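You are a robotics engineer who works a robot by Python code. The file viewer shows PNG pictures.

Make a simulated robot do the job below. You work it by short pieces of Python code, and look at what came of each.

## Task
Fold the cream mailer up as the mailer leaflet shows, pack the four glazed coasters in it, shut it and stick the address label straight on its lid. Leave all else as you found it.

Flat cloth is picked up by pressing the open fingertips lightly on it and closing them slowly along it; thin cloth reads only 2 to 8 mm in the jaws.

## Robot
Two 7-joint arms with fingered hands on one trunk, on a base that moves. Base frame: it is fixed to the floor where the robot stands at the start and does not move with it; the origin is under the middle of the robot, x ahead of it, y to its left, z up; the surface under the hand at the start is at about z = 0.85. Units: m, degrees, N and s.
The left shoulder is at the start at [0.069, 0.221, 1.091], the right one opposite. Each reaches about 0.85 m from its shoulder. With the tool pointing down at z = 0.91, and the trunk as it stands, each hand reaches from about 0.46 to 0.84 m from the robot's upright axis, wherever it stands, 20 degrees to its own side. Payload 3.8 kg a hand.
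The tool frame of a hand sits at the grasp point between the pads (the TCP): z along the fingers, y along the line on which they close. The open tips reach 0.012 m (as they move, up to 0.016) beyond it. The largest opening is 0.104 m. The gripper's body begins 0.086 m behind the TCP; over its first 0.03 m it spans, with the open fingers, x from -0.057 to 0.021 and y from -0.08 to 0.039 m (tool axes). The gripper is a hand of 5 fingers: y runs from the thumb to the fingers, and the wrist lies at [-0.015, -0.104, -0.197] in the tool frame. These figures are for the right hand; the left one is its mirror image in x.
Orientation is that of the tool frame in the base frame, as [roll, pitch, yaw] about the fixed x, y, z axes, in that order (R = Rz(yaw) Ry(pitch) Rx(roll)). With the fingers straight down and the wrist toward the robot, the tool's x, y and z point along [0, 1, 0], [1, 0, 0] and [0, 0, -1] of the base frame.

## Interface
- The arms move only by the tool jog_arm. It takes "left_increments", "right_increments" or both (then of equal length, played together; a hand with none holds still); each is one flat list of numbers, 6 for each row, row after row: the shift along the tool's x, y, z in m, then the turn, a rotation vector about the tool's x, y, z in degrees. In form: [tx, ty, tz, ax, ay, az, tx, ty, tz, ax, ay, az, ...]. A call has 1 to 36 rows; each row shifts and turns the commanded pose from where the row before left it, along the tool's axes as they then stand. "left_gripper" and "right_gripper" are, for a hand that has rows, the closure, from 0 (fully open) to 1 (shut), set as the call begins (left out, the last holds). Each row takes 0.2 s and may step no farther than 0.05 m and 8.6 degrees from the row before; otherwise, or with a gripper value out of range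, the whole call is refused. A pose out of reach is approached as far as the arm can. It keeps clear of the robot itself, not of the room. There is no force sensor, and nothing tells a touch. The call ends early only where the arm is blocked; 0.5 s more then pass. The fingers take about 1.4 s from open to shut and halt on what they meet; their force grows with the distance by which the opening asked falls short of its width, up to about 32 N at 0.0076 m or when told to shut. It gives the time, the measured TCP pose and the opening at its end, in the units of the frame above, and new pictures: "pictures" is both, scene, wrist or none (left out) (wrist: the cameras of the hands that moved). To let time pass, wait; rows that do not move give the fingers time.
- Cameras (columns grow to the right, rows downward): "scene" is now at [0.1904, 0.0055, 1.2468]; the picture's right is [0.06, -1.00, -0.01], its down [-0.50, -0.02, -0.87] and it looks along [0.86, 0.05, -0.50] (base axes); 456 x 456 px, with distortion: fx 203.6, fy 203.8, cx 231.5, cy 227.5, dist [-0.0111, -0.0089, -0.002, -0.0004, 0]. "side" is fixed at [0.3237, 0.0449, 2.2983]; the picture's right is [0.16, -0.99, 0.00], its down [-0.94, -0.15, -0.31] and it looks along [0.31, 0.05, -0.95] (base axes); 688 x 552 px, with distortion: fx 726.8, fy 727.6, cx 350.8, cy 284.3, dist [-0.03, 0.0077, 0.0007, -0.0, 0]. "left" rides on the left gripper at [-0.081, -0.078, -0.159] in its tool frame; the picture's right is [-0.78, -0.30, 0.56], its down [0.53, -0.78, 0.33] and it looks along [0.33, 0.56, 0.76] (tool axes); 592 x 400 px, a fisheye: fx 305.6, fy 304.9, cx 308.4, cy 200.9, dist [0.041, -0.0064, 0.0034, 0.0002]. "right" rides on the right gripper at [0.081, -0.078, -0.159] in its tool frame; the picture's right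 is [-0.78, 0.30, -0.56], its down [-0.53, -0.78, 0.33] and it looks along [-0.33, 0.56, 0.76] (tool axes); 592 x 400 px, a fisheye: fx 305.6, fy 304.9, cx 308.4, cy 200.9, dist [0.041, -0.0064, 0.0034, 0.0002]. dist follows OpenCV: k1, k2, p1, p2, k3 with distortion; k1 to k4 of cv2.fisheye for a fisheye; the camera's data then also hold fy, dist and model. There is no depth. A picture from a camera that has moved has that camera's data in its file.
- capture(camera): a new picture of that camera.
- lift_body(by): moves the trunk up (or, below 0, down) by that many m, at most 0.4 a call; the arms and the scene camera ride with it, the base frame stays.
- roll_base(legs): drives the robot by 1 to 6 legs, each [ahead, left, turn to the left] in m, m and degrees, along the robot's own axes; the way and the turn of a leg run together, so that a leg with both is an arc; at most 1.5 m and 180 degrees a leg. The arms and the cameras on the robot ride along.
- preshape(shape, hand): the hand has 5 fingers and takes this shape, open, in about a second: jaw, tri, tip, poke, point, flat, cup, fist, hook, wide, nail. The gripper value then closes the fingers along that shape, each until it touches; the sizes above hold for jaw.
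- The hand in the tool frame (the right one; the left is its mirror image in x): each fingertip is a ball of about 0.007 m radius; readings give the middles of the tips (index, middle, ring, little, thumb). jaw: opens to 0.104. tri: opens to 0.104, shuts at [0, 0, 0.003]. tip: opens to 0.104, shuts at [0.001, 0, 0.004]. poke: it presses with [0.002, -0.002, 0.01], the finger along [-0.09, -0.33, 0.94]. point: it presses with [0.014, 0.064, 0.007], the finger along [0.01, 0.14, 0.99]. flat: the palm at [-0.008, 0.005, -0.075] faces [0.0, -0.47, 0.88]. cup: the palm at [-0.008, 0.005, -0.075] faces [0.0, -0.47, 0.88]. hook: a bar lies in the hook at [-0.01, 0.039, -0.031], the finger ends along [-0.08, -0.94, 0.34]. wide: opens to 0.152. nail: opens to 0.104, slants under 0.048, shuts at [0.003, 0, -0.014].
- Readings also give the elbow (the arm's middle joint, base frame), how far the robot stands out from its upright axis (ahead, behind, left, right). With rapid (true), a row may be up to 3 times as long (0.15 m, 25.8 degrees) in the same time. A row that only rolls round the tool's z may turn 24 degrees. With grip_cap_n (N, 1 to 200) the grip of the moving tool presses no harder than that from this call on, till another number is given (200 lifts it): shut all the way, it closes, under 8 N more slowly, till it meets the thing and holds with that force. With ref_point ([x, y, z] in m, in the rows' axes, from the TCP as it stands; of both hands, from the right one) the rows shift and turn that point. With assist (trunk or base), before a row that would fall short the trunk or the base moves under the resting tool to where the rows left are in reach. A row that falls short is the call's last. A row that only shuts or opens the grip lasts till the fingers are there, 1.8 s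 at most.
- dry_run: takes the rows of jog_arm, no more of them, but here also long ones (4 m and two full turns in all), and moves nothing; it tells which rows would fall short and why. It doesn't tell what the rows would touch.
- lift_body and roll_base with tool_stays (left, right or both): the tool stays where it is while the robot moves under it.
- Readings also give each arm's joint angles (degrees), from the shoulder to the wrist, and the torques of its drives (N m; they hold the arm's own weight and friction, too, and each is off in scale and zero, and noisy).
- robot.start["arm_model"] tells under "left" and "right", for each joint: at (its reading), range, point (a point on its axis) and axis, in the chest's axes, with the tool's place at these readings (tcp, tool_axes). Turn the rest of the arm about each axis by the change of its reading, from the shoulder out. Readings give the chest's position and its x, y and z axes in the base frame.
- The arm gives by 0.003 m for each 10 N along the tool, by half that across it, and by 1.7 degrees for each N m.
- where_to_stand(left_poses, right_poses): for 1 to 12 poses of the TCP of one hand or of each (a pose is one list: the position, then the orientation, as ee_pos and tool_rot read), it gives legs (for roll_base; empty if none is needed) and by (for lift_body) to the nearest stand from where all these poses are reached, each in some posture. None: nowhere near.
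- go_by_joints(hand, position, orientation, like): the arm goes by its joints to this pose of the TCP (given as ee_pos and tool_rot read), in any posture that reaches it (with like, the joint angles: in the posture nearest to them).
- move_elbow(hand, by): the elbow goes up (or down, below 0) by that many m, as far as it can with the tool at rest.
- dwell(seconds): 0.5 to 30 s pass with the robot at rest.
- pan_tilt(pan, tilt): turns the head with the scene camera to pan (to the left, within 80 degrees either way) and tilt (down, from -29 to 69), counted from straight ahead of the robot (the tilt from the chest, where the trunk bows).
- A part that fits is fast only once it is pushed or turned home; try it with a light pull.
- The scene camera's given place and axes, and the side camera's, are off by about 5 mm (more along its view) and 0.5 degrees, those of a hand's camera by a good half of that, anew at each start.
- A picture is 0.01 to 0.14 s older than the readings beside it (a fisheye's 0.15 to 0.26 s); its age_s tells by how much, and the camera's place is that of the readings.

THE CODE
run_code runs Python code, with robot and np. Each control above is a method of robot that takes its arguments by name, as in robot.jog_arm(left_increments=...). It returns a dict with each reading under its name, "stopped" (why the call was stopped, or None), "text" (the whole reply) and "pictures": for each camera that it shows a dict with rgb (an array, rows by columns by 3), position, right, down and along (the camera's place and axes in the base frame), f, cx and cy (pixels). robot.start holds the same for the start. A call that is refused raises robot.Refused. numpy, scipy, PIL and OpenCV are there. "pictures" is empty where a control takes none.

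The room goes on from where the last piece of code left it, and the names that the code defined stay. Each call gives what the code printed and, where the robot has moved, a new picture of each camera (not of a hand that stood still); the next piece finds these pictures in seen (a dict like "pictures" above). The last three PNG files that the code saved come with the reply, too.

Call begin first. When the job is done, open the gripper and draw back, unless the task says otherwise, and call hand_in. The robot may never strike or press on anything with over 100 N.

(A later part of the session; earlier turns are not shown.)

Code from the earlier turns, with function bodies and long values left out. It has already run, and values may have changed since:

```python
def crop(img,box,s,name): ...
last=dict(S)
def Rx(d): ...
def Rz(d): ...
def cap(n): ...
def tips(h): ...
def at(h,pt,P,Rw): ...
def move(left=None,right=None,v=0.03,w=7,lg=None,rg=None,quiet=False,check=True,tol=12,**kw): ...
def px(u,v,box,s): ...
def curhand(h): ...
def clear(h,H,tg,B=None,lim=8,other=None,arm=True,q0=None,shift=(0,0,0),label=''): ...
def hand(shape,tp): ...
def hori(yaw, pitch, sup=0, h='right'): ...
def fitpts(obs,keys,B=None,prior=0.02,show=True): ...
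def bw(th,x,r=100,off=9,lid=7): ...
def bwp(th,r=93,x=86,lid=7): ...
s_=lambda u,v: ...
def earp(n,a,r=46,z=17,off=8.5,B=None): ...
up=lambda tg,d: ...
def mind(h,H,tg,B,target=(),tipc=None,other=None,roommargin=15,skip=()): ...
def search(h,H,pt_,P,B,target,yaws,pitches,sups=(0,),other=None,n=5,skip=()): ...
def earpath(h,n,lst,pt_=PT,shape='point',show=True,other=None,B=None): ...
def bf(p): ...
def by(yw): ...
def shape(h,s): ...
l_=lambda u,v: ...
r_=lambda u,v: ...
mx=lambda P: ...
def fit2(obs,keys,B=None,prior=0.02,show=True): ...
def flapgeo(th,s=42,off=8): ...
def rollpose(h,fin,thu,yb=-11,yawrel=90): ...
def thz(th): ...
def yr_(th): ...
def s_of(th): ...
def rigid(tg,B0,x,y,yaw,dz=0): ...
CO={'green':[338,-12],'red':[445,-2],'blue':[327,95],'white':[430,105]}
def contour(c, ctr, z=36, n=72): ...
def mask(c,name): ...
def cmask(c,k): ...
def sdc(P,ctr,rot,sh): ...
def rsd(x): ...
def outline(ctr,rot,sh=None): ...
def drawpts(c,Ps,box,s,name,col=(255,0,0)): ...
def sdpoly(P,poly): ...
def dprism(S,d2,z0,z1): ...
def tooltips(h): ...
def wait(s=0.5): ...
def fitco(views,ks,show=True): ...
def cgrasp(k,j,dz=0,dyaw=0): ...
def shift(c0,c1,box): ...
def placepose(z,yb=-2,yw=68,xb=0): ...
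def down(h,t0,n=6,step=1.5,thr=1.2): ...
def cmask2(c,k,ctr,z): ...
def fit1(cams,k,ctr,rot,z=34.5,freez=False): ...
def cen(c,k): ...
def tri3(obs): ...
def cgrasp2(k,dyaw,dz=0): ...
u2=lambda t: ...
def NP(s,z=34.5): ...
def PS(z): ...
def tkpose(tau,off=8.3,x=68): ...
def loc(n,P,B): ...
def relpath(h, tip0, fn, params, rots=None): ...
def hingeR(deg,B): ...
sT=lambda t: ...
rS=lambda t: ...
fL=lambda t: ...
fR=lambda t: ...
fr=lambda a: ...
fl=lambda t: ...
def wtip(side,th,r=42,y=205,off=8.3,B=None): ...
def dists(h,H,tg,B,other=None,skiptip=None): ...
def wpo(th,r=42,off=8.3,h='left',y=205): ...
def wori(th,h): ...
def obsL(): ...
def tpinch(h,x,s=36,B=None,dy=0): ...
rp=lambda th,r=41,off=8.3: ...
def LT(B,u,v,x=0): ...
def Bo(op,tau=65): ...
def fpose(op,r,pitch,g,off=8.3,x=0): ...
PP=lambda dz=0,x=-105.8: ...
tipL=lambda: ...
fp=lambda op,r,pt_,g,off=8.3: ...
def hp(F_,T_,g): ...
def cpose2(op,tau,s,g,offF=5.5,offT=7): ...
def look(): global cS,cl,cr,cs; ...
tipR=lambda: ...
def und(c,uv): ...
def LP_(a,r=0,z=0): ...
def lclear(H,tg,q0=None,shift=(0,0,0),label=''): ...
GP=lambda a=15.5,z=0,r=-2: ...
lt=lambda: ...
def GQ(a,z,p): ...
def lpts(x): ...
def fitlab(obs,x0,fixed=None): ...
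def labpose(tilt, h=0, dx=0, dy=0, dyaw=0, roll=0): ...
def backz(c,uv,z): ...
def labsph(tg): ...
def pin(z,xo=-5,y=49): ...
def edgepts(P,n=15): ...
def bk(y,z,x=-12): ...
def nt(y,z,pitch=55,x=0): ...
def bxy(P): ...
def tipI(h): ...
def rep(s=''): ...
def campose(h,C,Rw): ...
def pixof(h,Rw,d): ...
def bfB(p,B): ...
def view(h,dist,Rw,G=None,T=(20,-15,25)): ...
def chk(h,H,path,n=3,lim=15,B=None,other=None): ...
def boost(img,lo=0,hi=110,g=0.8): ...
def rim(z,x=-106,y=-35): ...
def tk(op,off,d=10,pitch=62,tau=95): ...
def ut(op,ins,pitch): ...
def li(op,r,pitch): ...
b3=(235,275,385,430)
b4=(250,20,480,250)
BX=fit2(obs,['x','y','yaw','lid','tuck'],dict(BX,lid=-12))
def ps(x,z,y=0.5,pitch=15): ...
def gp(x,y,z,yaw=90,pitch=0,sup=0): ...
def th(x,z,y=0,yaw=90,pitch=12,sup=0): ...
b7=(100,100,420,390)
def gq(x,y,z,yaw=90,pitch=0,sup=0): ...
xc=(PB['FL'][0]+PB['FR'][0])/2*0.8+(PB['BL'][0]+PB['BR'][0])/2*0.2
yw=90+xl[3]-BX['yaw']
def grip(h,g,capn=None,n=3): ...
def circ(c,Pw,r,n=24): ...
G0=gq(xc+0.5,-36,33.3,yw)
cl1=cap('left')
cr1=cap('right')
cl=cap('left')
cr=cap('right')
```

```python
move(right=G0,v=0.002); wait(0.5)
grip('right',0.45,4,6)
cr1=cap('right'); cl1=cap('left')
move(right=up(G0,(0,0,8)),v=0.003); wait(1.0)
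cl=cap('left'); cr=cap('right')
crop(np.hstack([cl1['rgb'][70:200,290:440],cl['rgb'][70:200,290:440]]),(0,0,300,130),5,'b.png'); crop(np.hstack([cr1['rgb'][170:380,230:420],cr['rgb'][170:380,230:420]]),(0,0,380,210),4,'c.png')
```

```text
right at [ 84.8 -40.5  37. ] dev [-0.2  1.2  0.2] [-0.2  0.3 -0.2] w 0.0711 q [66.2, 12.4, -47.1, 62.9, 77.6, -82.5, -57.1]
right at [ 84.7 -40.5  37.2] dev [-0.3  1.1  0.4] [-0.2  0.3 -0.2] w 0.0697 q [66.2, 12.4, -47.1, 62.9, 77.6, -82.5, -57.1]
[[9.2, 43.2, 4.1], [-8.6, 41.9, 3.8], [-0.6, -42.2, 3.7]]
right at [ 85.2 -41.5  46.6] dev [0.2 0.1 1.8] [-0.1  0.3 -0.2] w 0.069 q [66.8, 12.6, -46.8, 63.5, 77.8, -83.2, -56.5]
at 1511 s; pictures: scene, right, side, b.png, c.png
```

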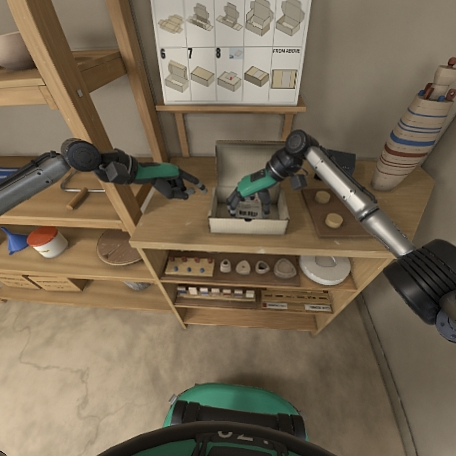

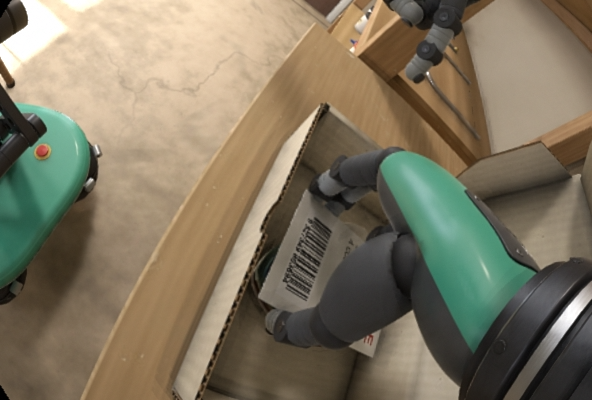

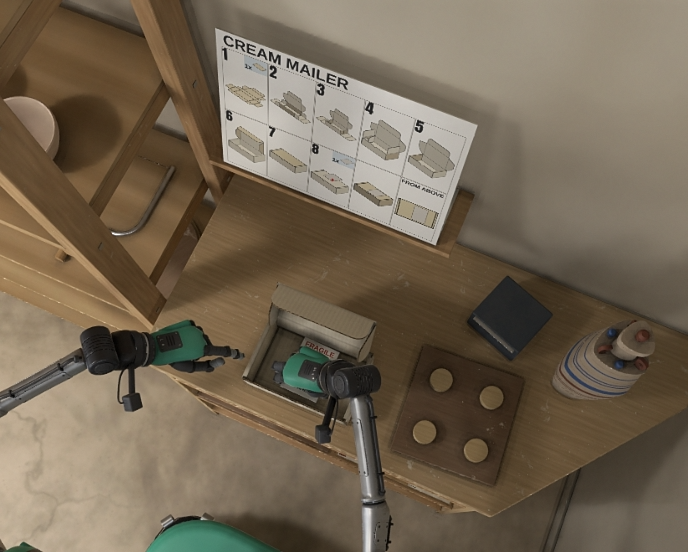

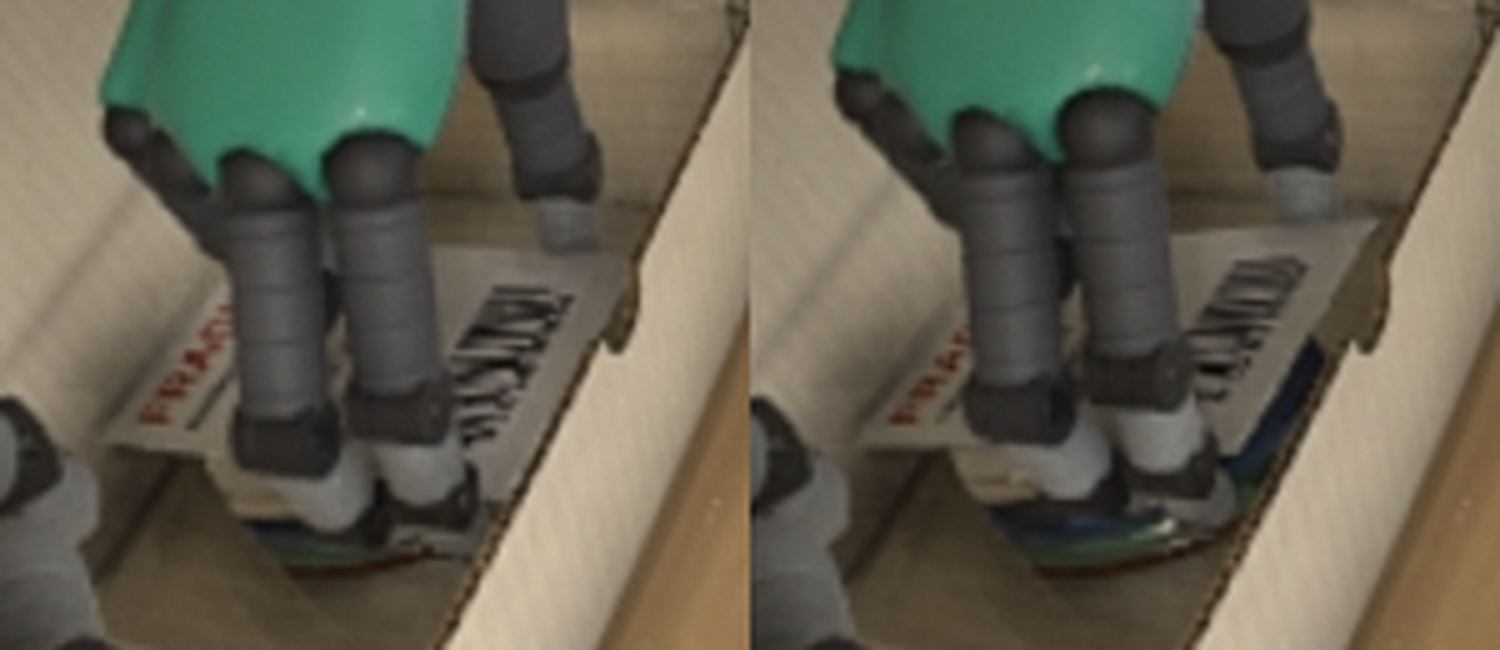

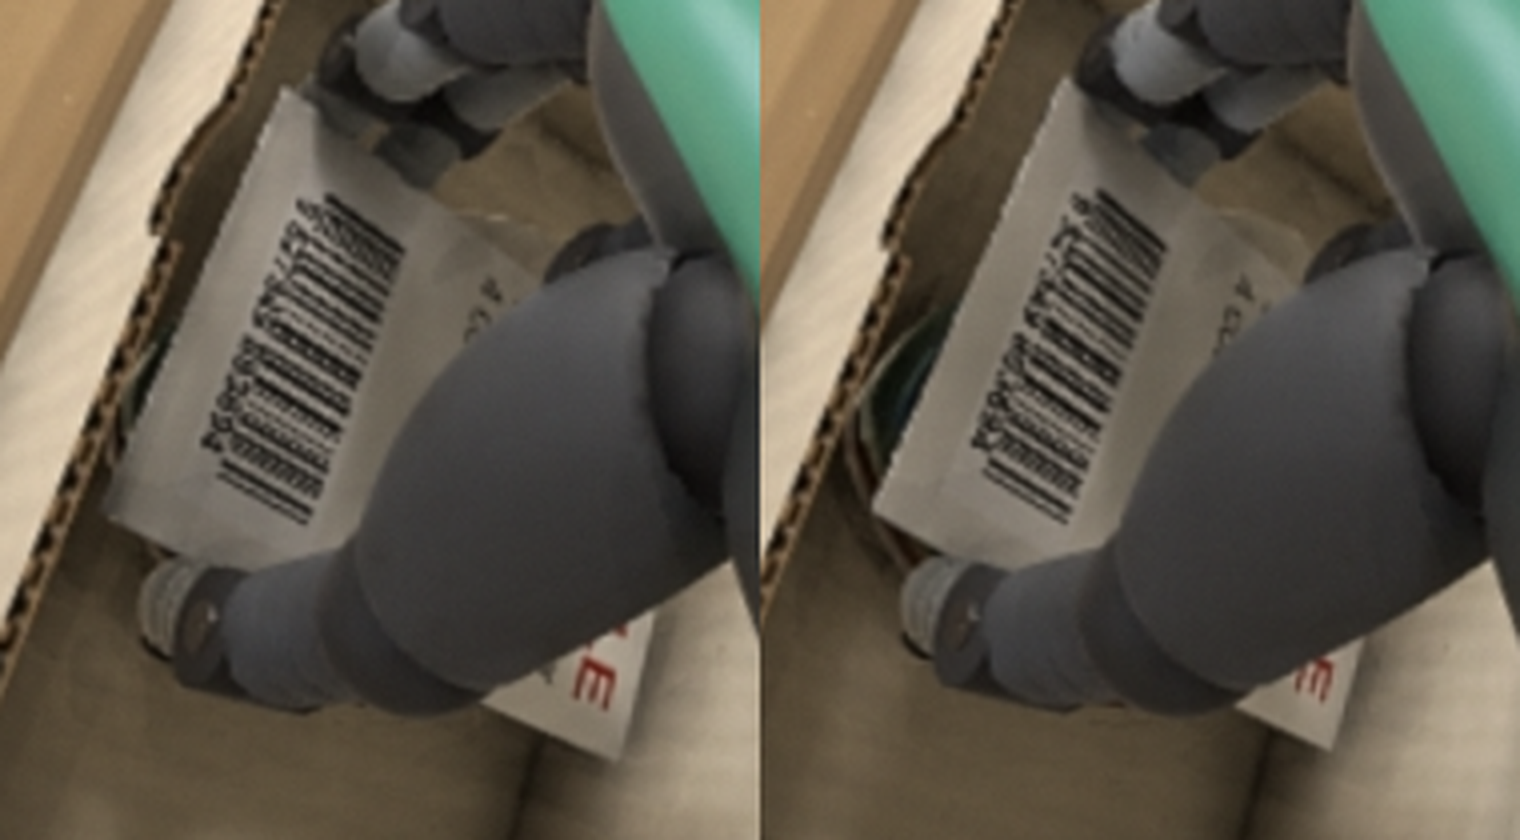

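```python
ims=[];imr=[]
for i in range(3):
    wait(2); print(last['right_gripper_width'] if 'right_gripper_width' in last else [ (k,v) for k,v in last.items() if 'right' in k and ('open' in k or 'width' in k)], np.round(np.array(last['right_fingertips'])[[0,1,4]]*1000,1).tolist())
    cl=cap('left'); cr=cap('right'); ims.append(cl['rgb'][70:200,290:440]); imr.append(cr['rgb'][170:380,230:420])
crop(np.hstack(ims),(0,0,450,130),3.5,'b.png'); crop(np.hstack(imr),(0,0,570,210),2.8,'c.png')
```

```text
[('right_width', 0.069)] [[9.2, 43.2, 4.1], [-8.3, 42.4, 3.4], [-0.6, -42.2, 3.7]]
[('right_width', 0.069)] [[9.2, 43.2, 4.1], [-8.3, 42.4, 3.4], [-0.6, -42.2, 3.7]]
[('right_width', 0.069)] [[9.2, 43.2, 4.1], [-8.3, 42.4, 3.4], [-0.6, -42.2, 3.7]]
at 1517 s; pictures: scene, side, b.png, c.png
```

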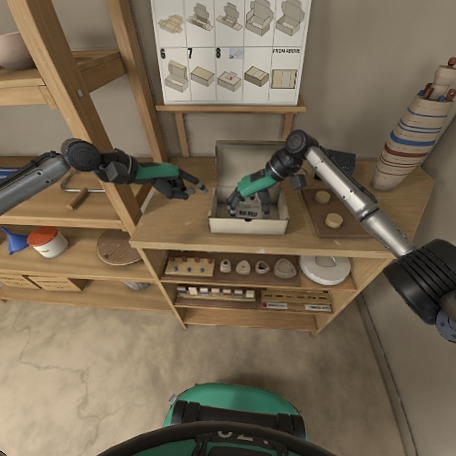

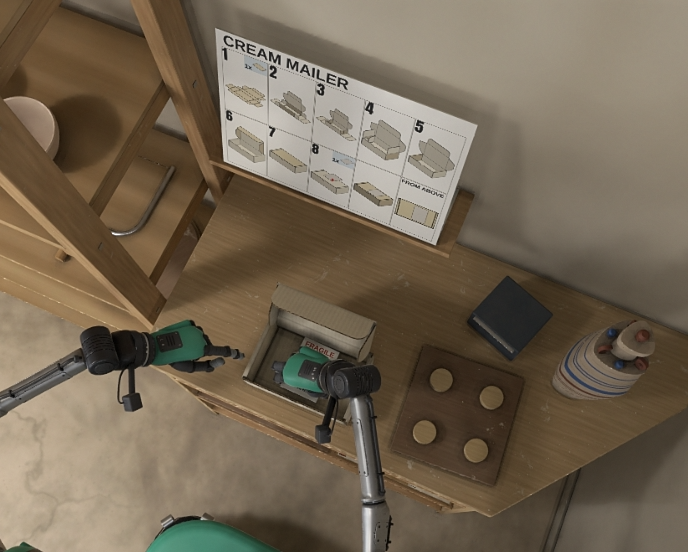

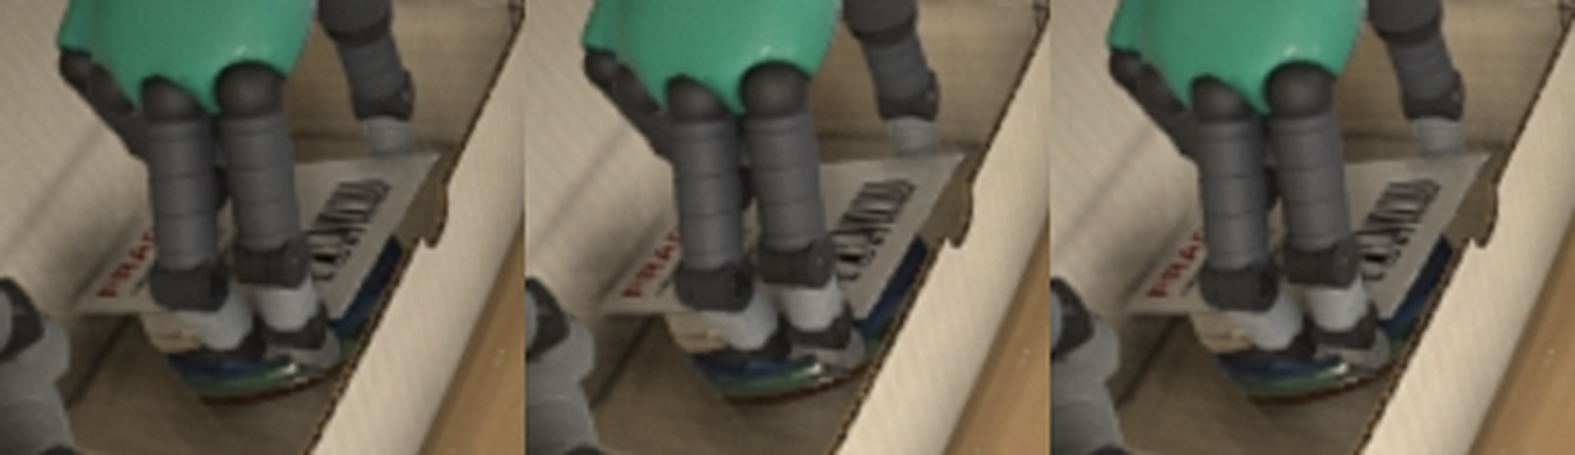

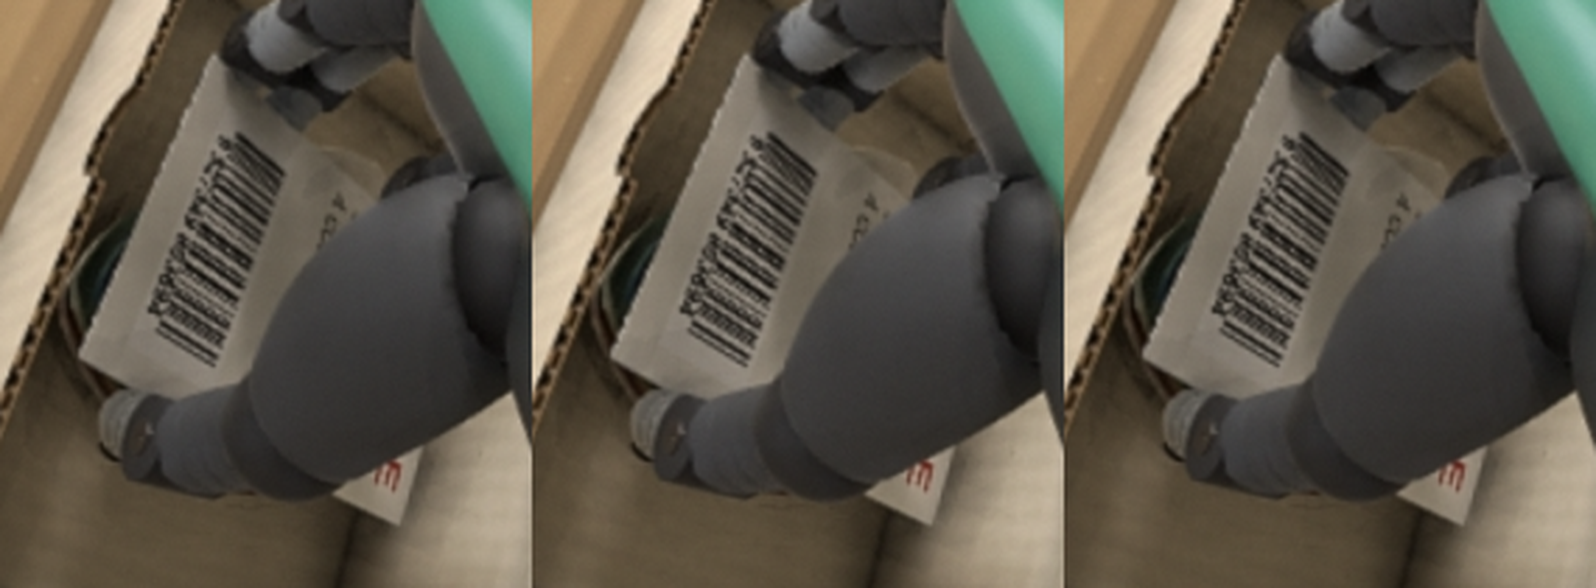

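```python
cl1=cl; cr1=cr
move(right=up(G0,(0,0,18)),v=0.002); wait(1.0)
cl=cap('left'); cr=cap('right')
crop(np.hstack([cl1['rgb'][70:200,290:440],cl['rgb'][70:200,290:440]]),(0,0,300,130),5,'b.png'); crop(np.hstack([cr1['rgb'][170:380,230:420],cr['rgb'][170:380,230:420]]),(0,0,380,210),4,'c.png')
```

```text
right at [ 86.  -42.2  55.7] dev [ 1.  -0.6  0.9] [-0.2  0.3 -0.2] w 0.0643 q [67.5, 12.5, -46.5, 63.8, 78.0, -84.0, -55.7]
at 1520 s; pictures: scene, right, side, b.png, c.png
```

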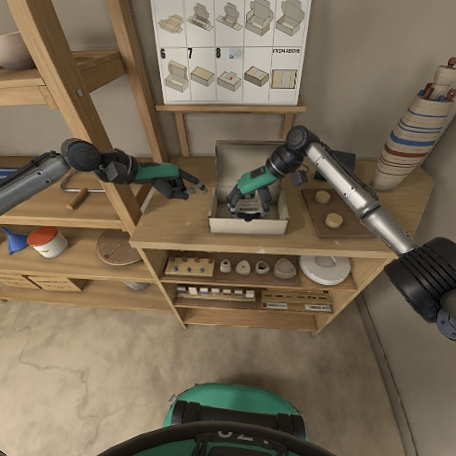

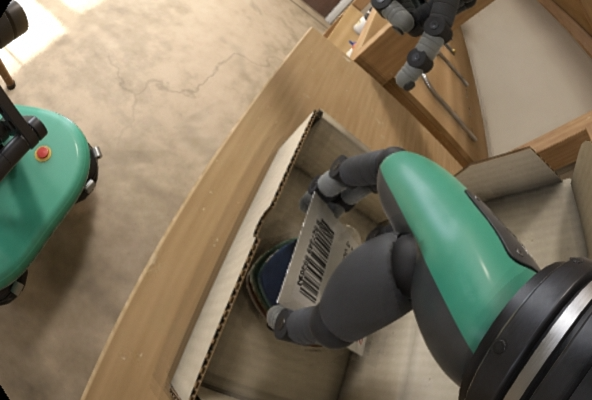

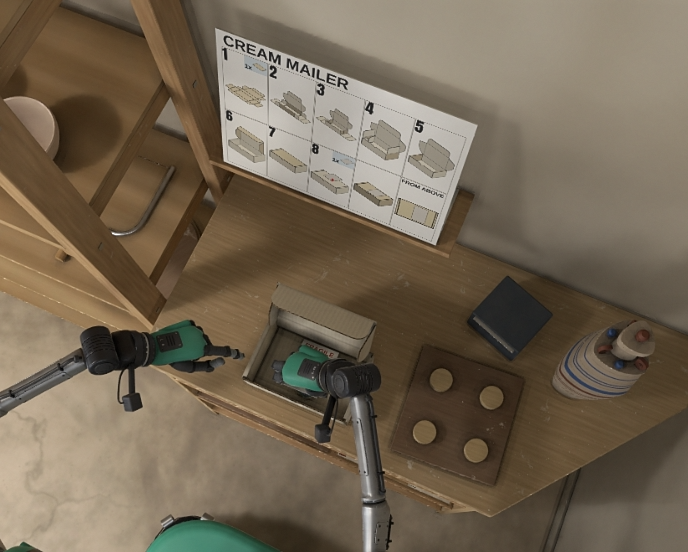

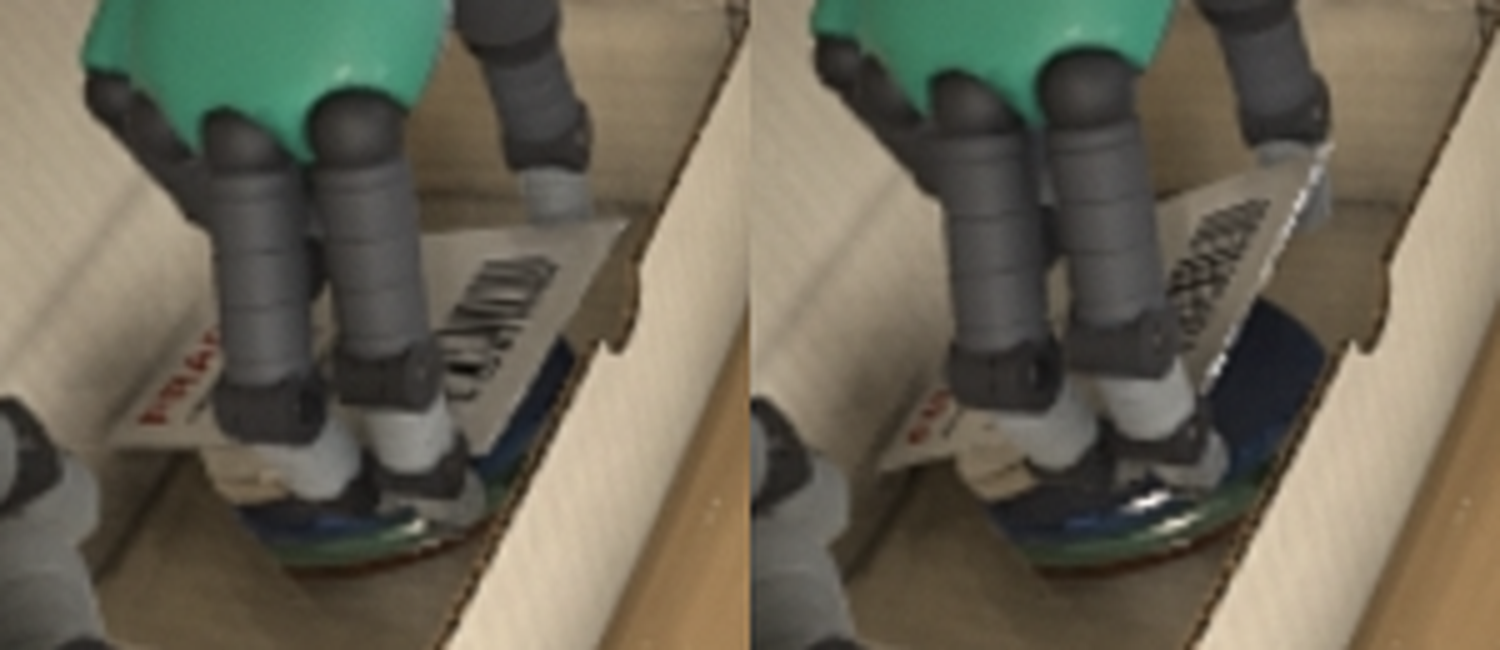

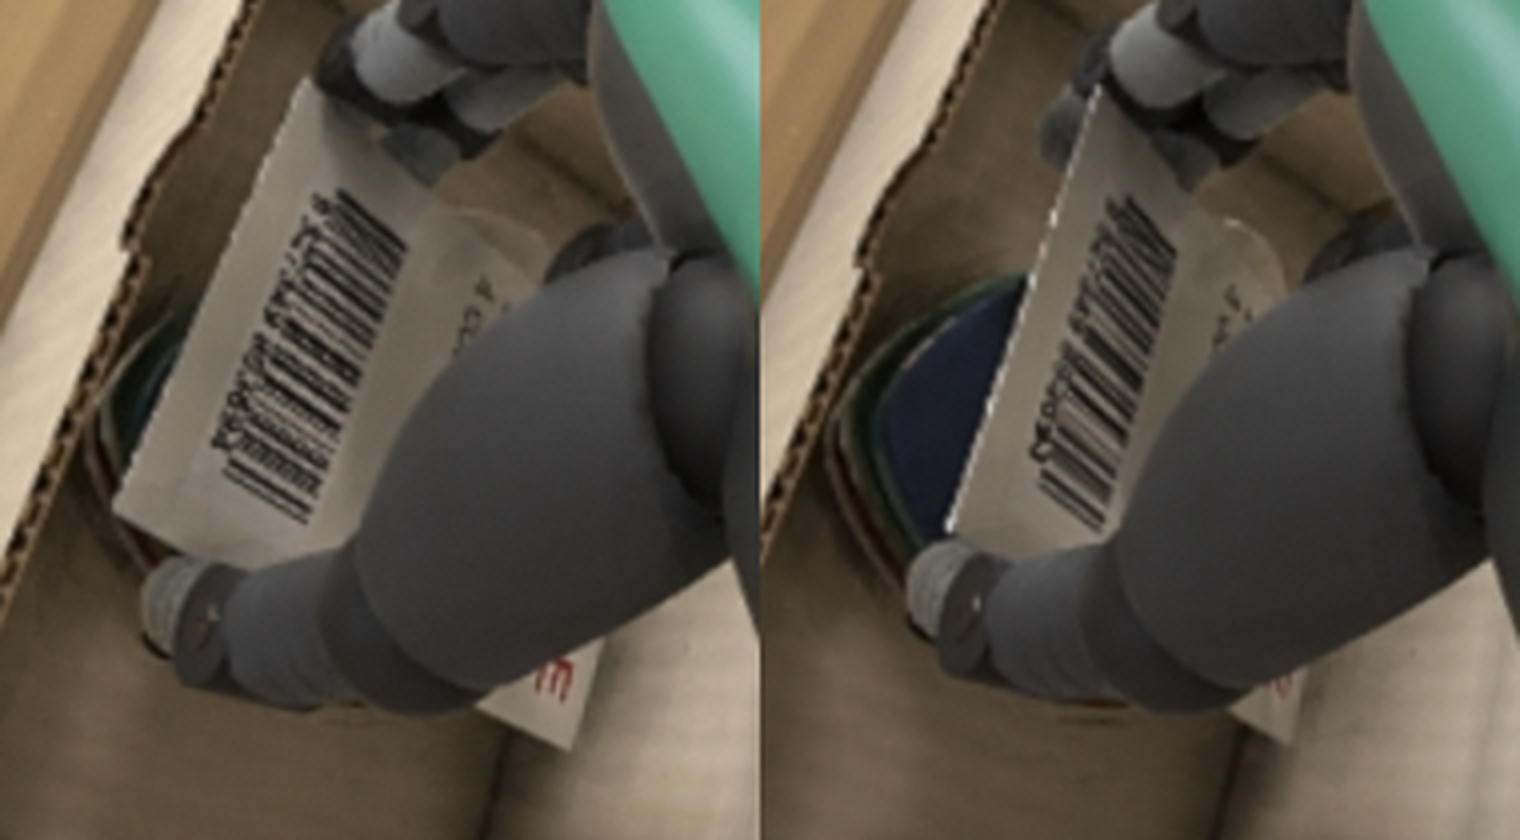

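```python
cs=cap('side'); cS=cap('scene')
bl2=(290,70,440,200); br2=(230,170,420,380)
lo=[(cl,'BL',px(878-750,470,bl2,5)),(cl,'FR',px(1333-750,142,bl2,5)),(cr,'FL',px(1102-760,85,br2,4)),(cr,'FR',px(948-760,528,br2,4)),(cr,'BR',px(1290-760,745,br2,4))]
xl=fitlab(lo,[86,-50,62,2,22,0]); P,_=lpts(xl); print({k:bxy(v) for k,v in P.items()})
print([bxy(t).tolist() for t in tips('right')[[0,1,4]]])
HT=curhand('right')
for y,z,sup in ((-36,51,0),(-25,51,-8),(-15,52,-14),(-5,53,-20),(3,54,-24)):
    clear('right',HT,gq(xc+0.5,y,z,yw,0,sup),BX,lim=25,label=str((y,z,sup)))
drawpts(cS,edgepts(P,20),(205,170,295,240),12,'a.png'); drawpts(cs,edgepts(P,20),b3,7,'b.png')
```

```text
x,y,z,yaw,tilt,roll [ 84.1 -54.9  70.2   2.   22.3  -1.8] [[-0.6, 0.3], [-0.2, 0.1], [-0.2, -0.6], [0.1, 0.2], [-0.2, 0.6]]
{'FL': array([-36. , -49.4,  69.1]), 'FR': array([ 40.4, -49.1,  71.3]), 'BR': array([41.2, 57.3, 27.7]), 'BL': array([-35.3,  57. ,  25.5])}
[[-35.6, -45.1, 52.2], [-35.4, -27.7, 51.3], [44.1, -36.8, 52.3]]
(-36, 51, 0) r [85, -42, 54] q[68, 12, -47, 64, 78, -84, -56] front/i 13
(-25, 51, -8) r [85, -31, 54] q[67, 14, -47, 66, 76, -81, -62] front/i 19
(-15, 52, -14) r [84, -22, 55] q[66, 14, -47, 68, 75, -79, -66] front/i 24
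(-5, 53, -20) r [84, -12, 56] q[66, 15, -47, 69, 75, -76, -71] 
(3, 54, -24) r [84, -4, 57] q[66, 15, -47, 69, 74, -75, -74]
at 1520 s; pictures: a.png, b.png
```

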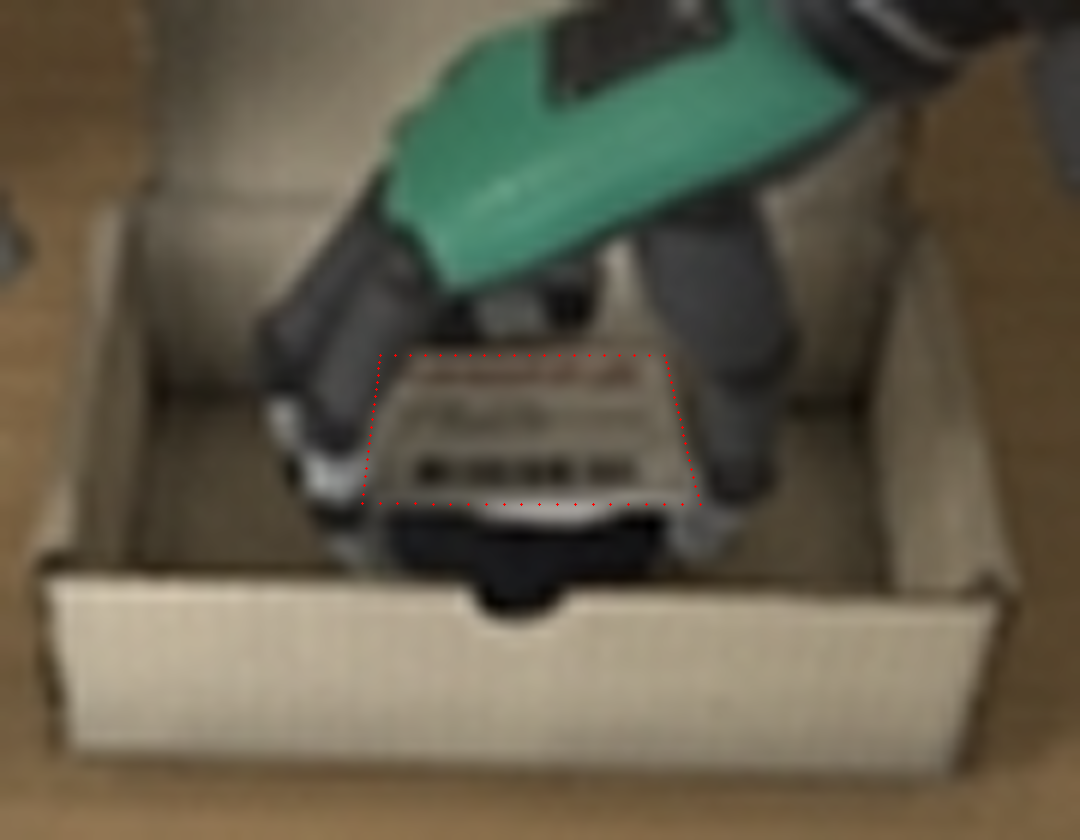

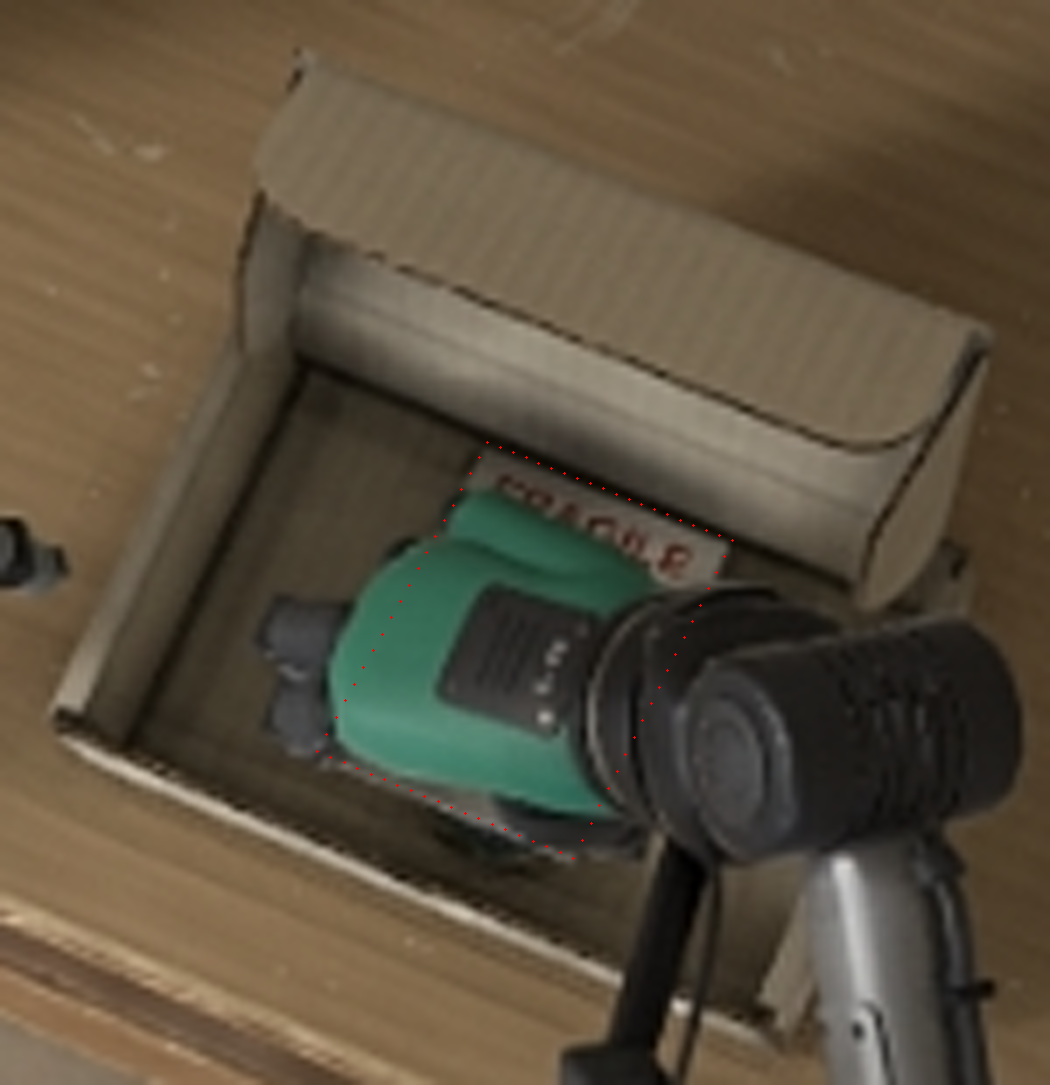

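```python
def cq(y,z,lean): return at('right',(0,-0.8,3.5),bf((xc+0.5,y,z)),Rz(BX['yaw'])@Rx(lean)@hori(yw,0,0))
for y,z,lean in ((-26,52,0),(-16,52,5),(-6,52,10),(4,52,14),(10,54,17)):
    q=clear('right',HT,cq(y,z,lean),BX,lim=25,label=str((y,z,lean)))
```

```text
(-26, 52, 0) r [85, -32, 55] q[69, 11, -47, 60, 78, -84, -58] front/i 24; wingR/wrist 18
(-16, 52, 5) r [84, -22, 55] q[68, 12, -47, 63, 76, -81, -59] wingR/wrist 20
(-6, 52, 10) r [84, -12, 55] q[67, 13, -47, 66, 74, -77, -60] wingR/wrist 22
(4, 52, 14) r [83, -3, 55] q[66, 14, -47, 67, 72, -74, -62] wingR/wrist 21
(10, 54, 17) r [83, 3, 57] q[66, 15, -47, 69, 71, -72, -62] wingR/wrist 22
at 1520 s; pictures: none, as the robot has not moved
```

```python
grip('right',0.365,2)
move(right=[cq(-26,52,0),cq(-16,52,4)],v=0.002,w=1.5); wait(0.6)
cl=cap('left'); cr=cap('right'); cS=cap('scene')
crop(cl['rgb'],(280,40,460,210),6,'b.png'); crop(cr['rgb'],(200,130,440,390),4,'c.png'); crop(cS['rgb'],(205,160,295,240),12,'a.png')
```

```text
right at [ 86.  -42.1  55.8] dev [ 1.  -0.5  1. ] [-0.2  0.3 -0.2] w 0.0659 q [67.5, 12.5, -46.5, 63.9, 78.0, -84.0, -55.7]
[[9.1, 41.8, 4.7], [-9.7, 41.3, 3.5], [-0.1, -40.6, 2.3]]
right at [ 84.3 -23.7  56.5] dev [ 0.1 -1.8  1. ] [-0.2  0.1 -0.1] w 0.0705 q [68.5, 11.7, -46.7, 61.5, 76.4, -81.6, -59.0]
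at 1524 s; pictures: scene, right, side, b.png, c.png, a.png
```

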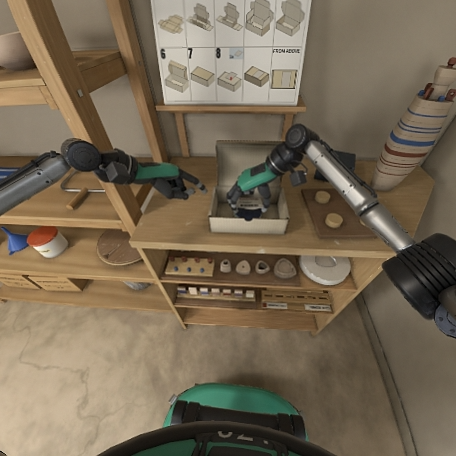

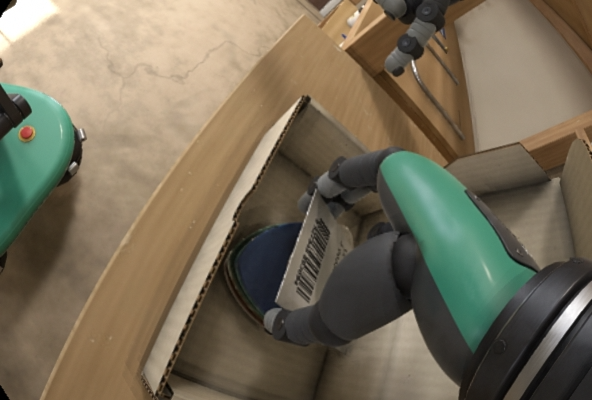

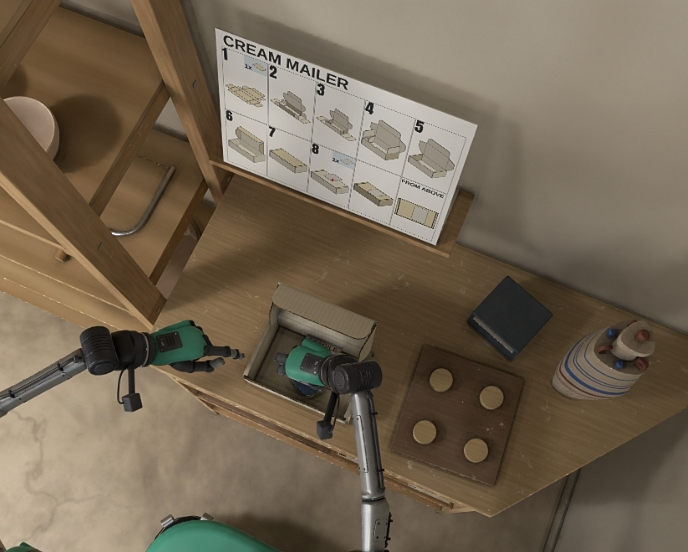

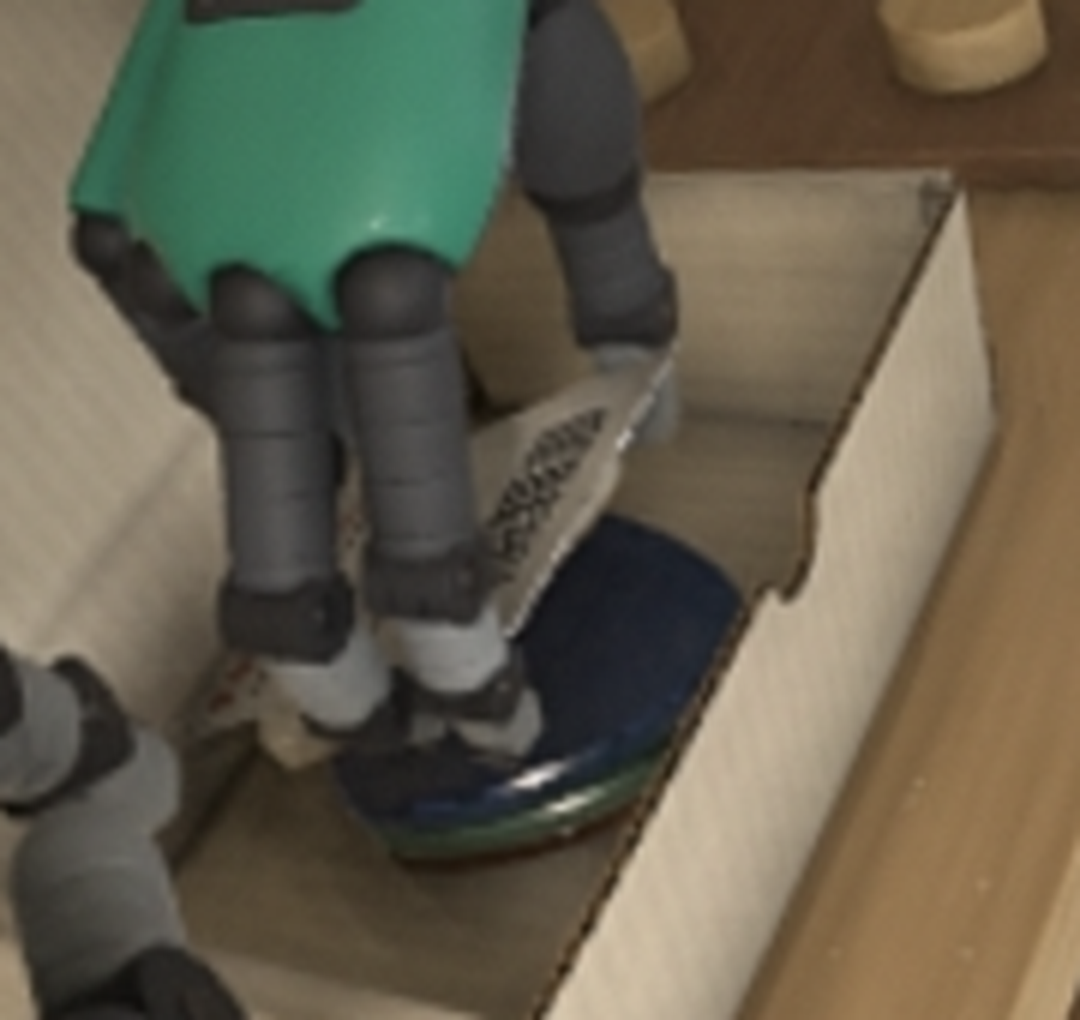

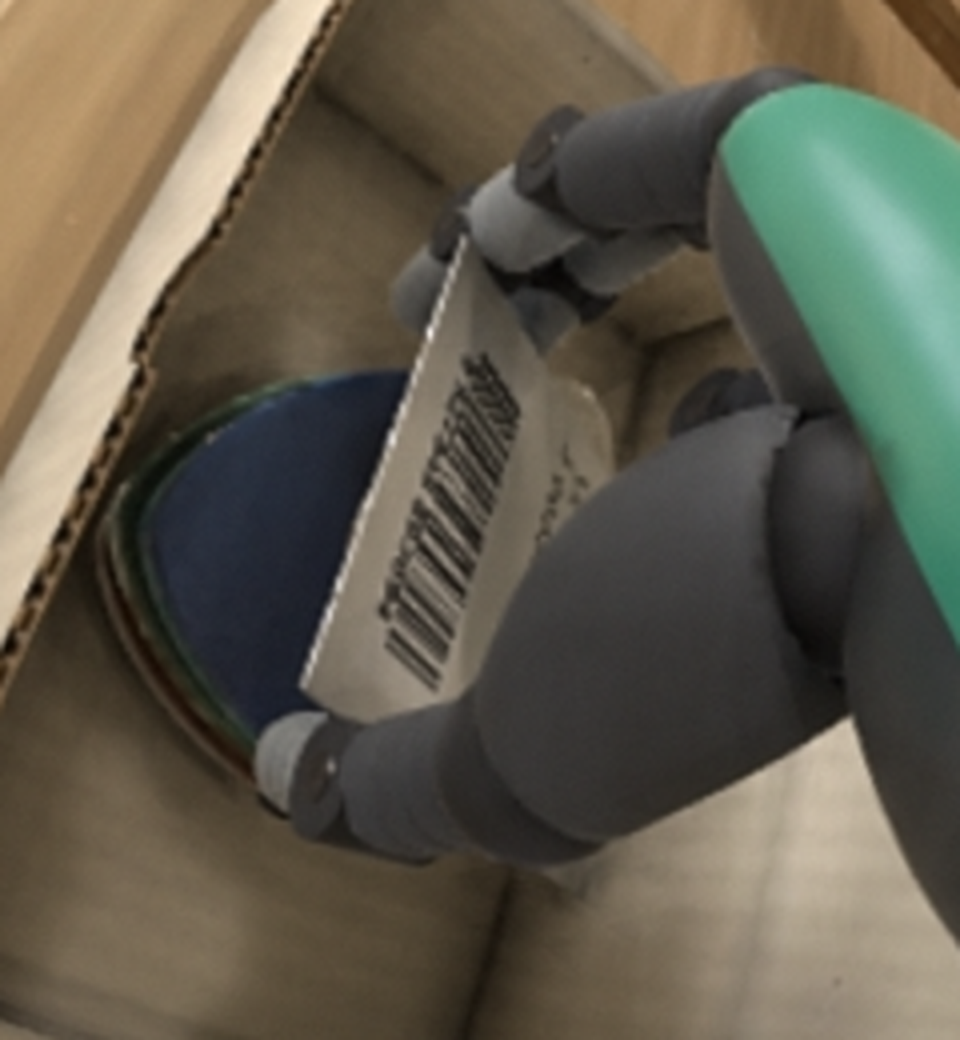

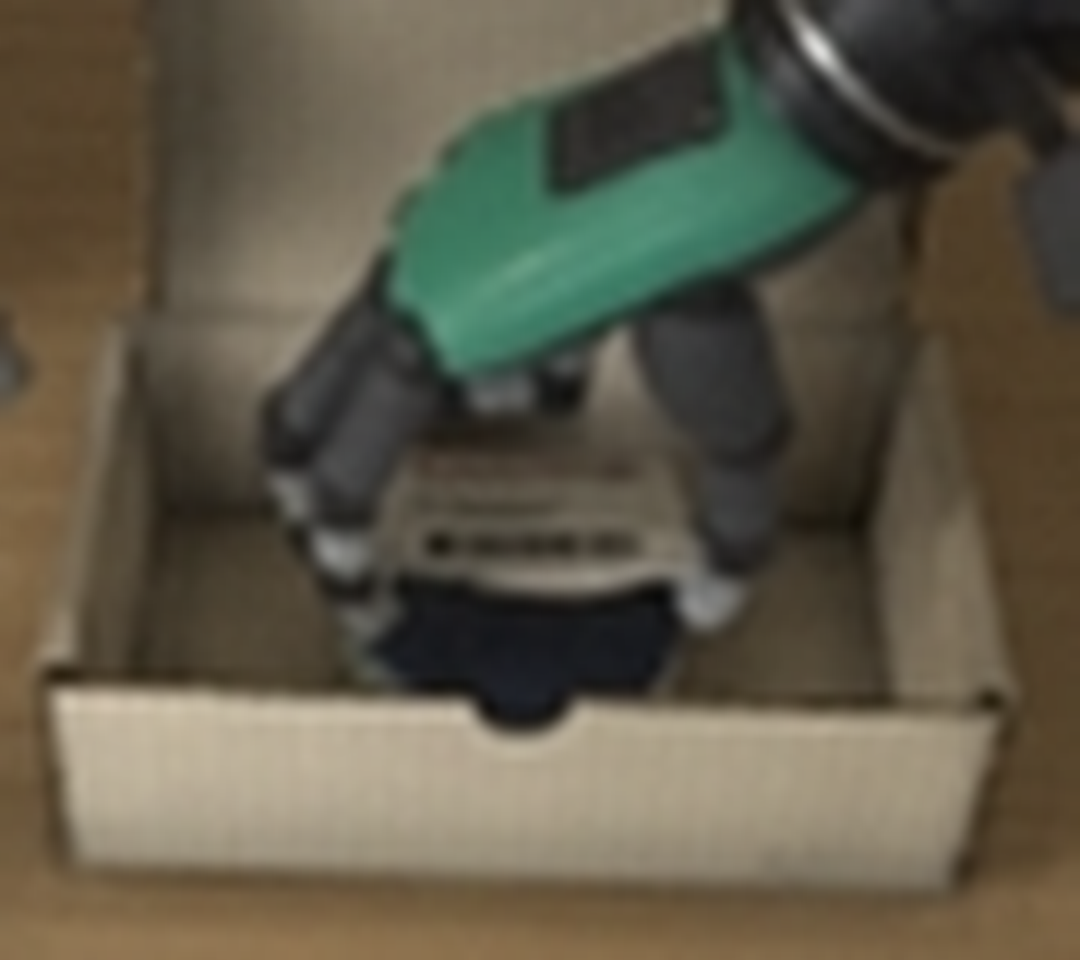

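```python
bl3=(280,40,460,210); br3=(200,130,440,390)
lo=[(cl,'BL',px(195,738,bl3,6)),(cl,'FR',px(672,347,bl3,6)),(cl,'FL',px(505,640,bl3,6)),(cr,'FL',px(465,235,br3,4)),(cr,'FR',px(300,690,br3,4)),(cr,'BR',px(575,890,br3,4))]
xl=fitlab(lo,[86,-40,70,2,28,0]); P,_=lpts(xl); print({k:bxy(v) for k,v in P.items()})
print([bxy(t).tolist() for t in tips('right')[[0,1,4]]])
print('blue front outline',[bxy(list(backz(cr,px(*p,br3,4),28))+[28]).tolist() for p in ((400,372),(300,385),(200,440),(155,520),(165,600),(220,690))])
print('blue in left',[bxy(list(backz(cl,px(*p,bl3,6),28))+[28]).tolist() for p in ((610,515),(680,540),(738,590),(700,690),(520,775),(400,800),(335,770))])
print(CO)
crop(boost(cl['rgb'],10,170),(300,110,400,190),12,'b.png')
```

```text
x,y,z,yaw,tilt,roll [ 83.9 -38.7  72.4   2.1  26.7  -1.1] [[-3.1, 2.6], [0.7, -1.3], [0.5, -0.4], [-0.3, 0.1], [0.2, -0.6], [-0.7, 1.6]]
{'FL': array([-35.5, -33.2,  71.8]), 'FR': array([ 41. , -32.9,  73.1]), 'BR': array([41.6, 69.8, 21.5]), 'BL': array([-34.9,  69.6,  20.1])}
[[-36.3, -26.4, 52.9], [-36.7, -8.5, 52.9], [45.7, -19.7, 52.3]]
blue front outline [[-35.1, -12.6, 28.0], [-20.6, -30.6, 28.0], [-1.0, -43.5, 28.0], [15.4, -44.8, 28.0], [26.4, -37.6, 28.0], [35.4, -22.6, 28.0]]
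blue in left [[38.5, -5.4, 28.0], [33.1, -23.8, 28.0], [21.2, -41.2, 28.0], [-4.9, -43.7, 28.0], [-31.1, -17.5, 28.0], [-41.6, 3.8, 28.0], [-37.4, 21.7, 28.0]]
{'green': [334, -18], 'red': [438, -22], 'blue': [323, 90], 'white': [437, 96]}
at 1524 s; pictures: b.png
```

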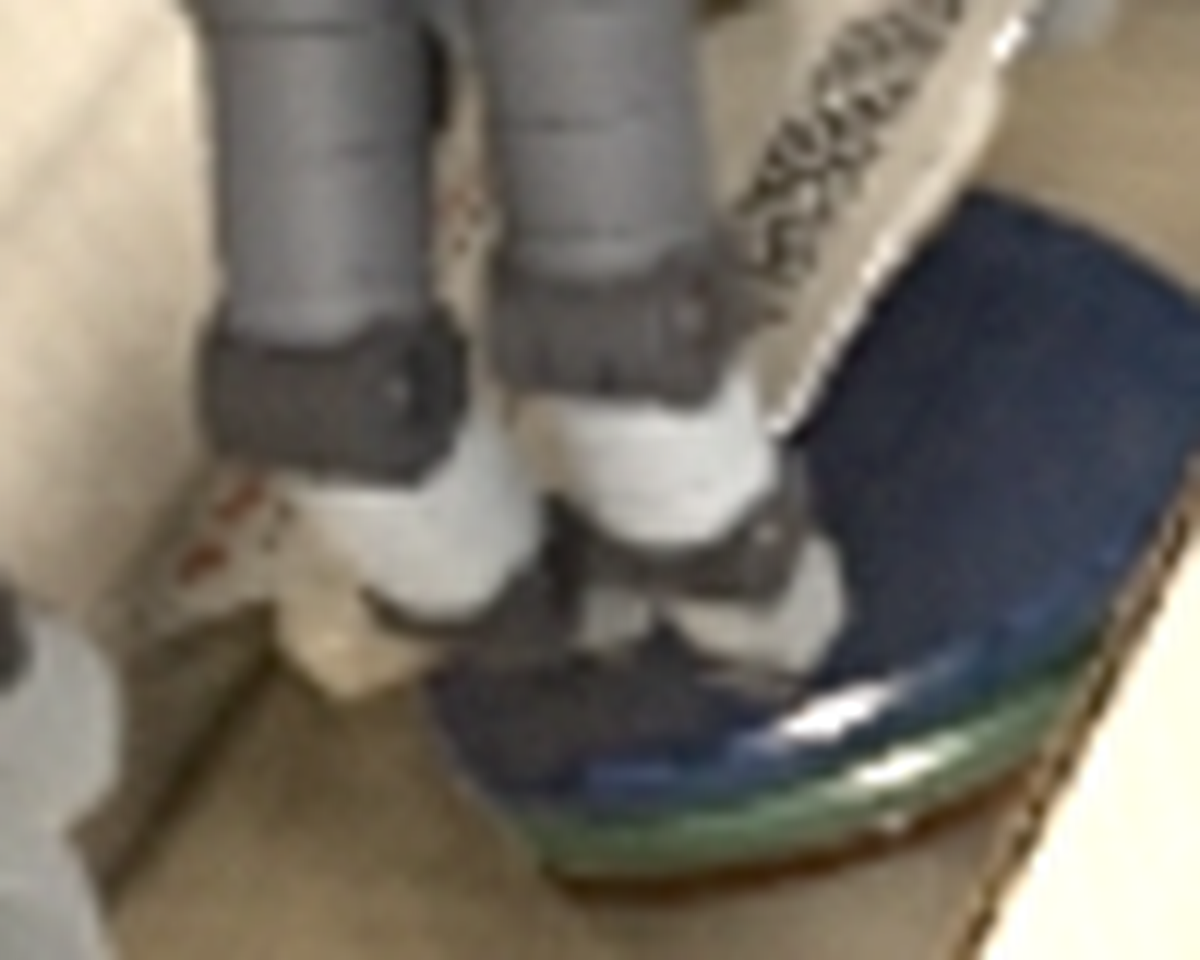

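```python
grip('right',0.45,4)
move(right=[cq(-26,52,0),cq(-37,51,0)],v=0.002,w=1.5); wait(0.6)
cl=cap('left'); cr=cap('right'); cS=cap('scene')
crop(cl['rgb'],bl3,6,'b.png'); crop(cr['rgb'],br3,4,'c.png')
```

```text
right at [ 84.5 -23.7  56.6] dev [ 0.3 -1.7  1.1] [-0.2  0.1 -0.1] w 0.068 q [68.5, 11.7, -46.7, 61.5, 76.4, -81.6, -59.0]
[[8.9, 40.2, 3.1], [-9.0, 40.7, 4.3], [0.4, -39.9, 2.7]]
right at [ 85.5 -42.4  55.4] dev [0.5 0.3 0.9] [-0.1  0.1 -0.3] w 0.0627 q [67.3, 12.5, -46.3, 64.0, 77.7, -84.4, -55.8]
at 1529 s; pictures: scene, right, side, b.png, c.png
```

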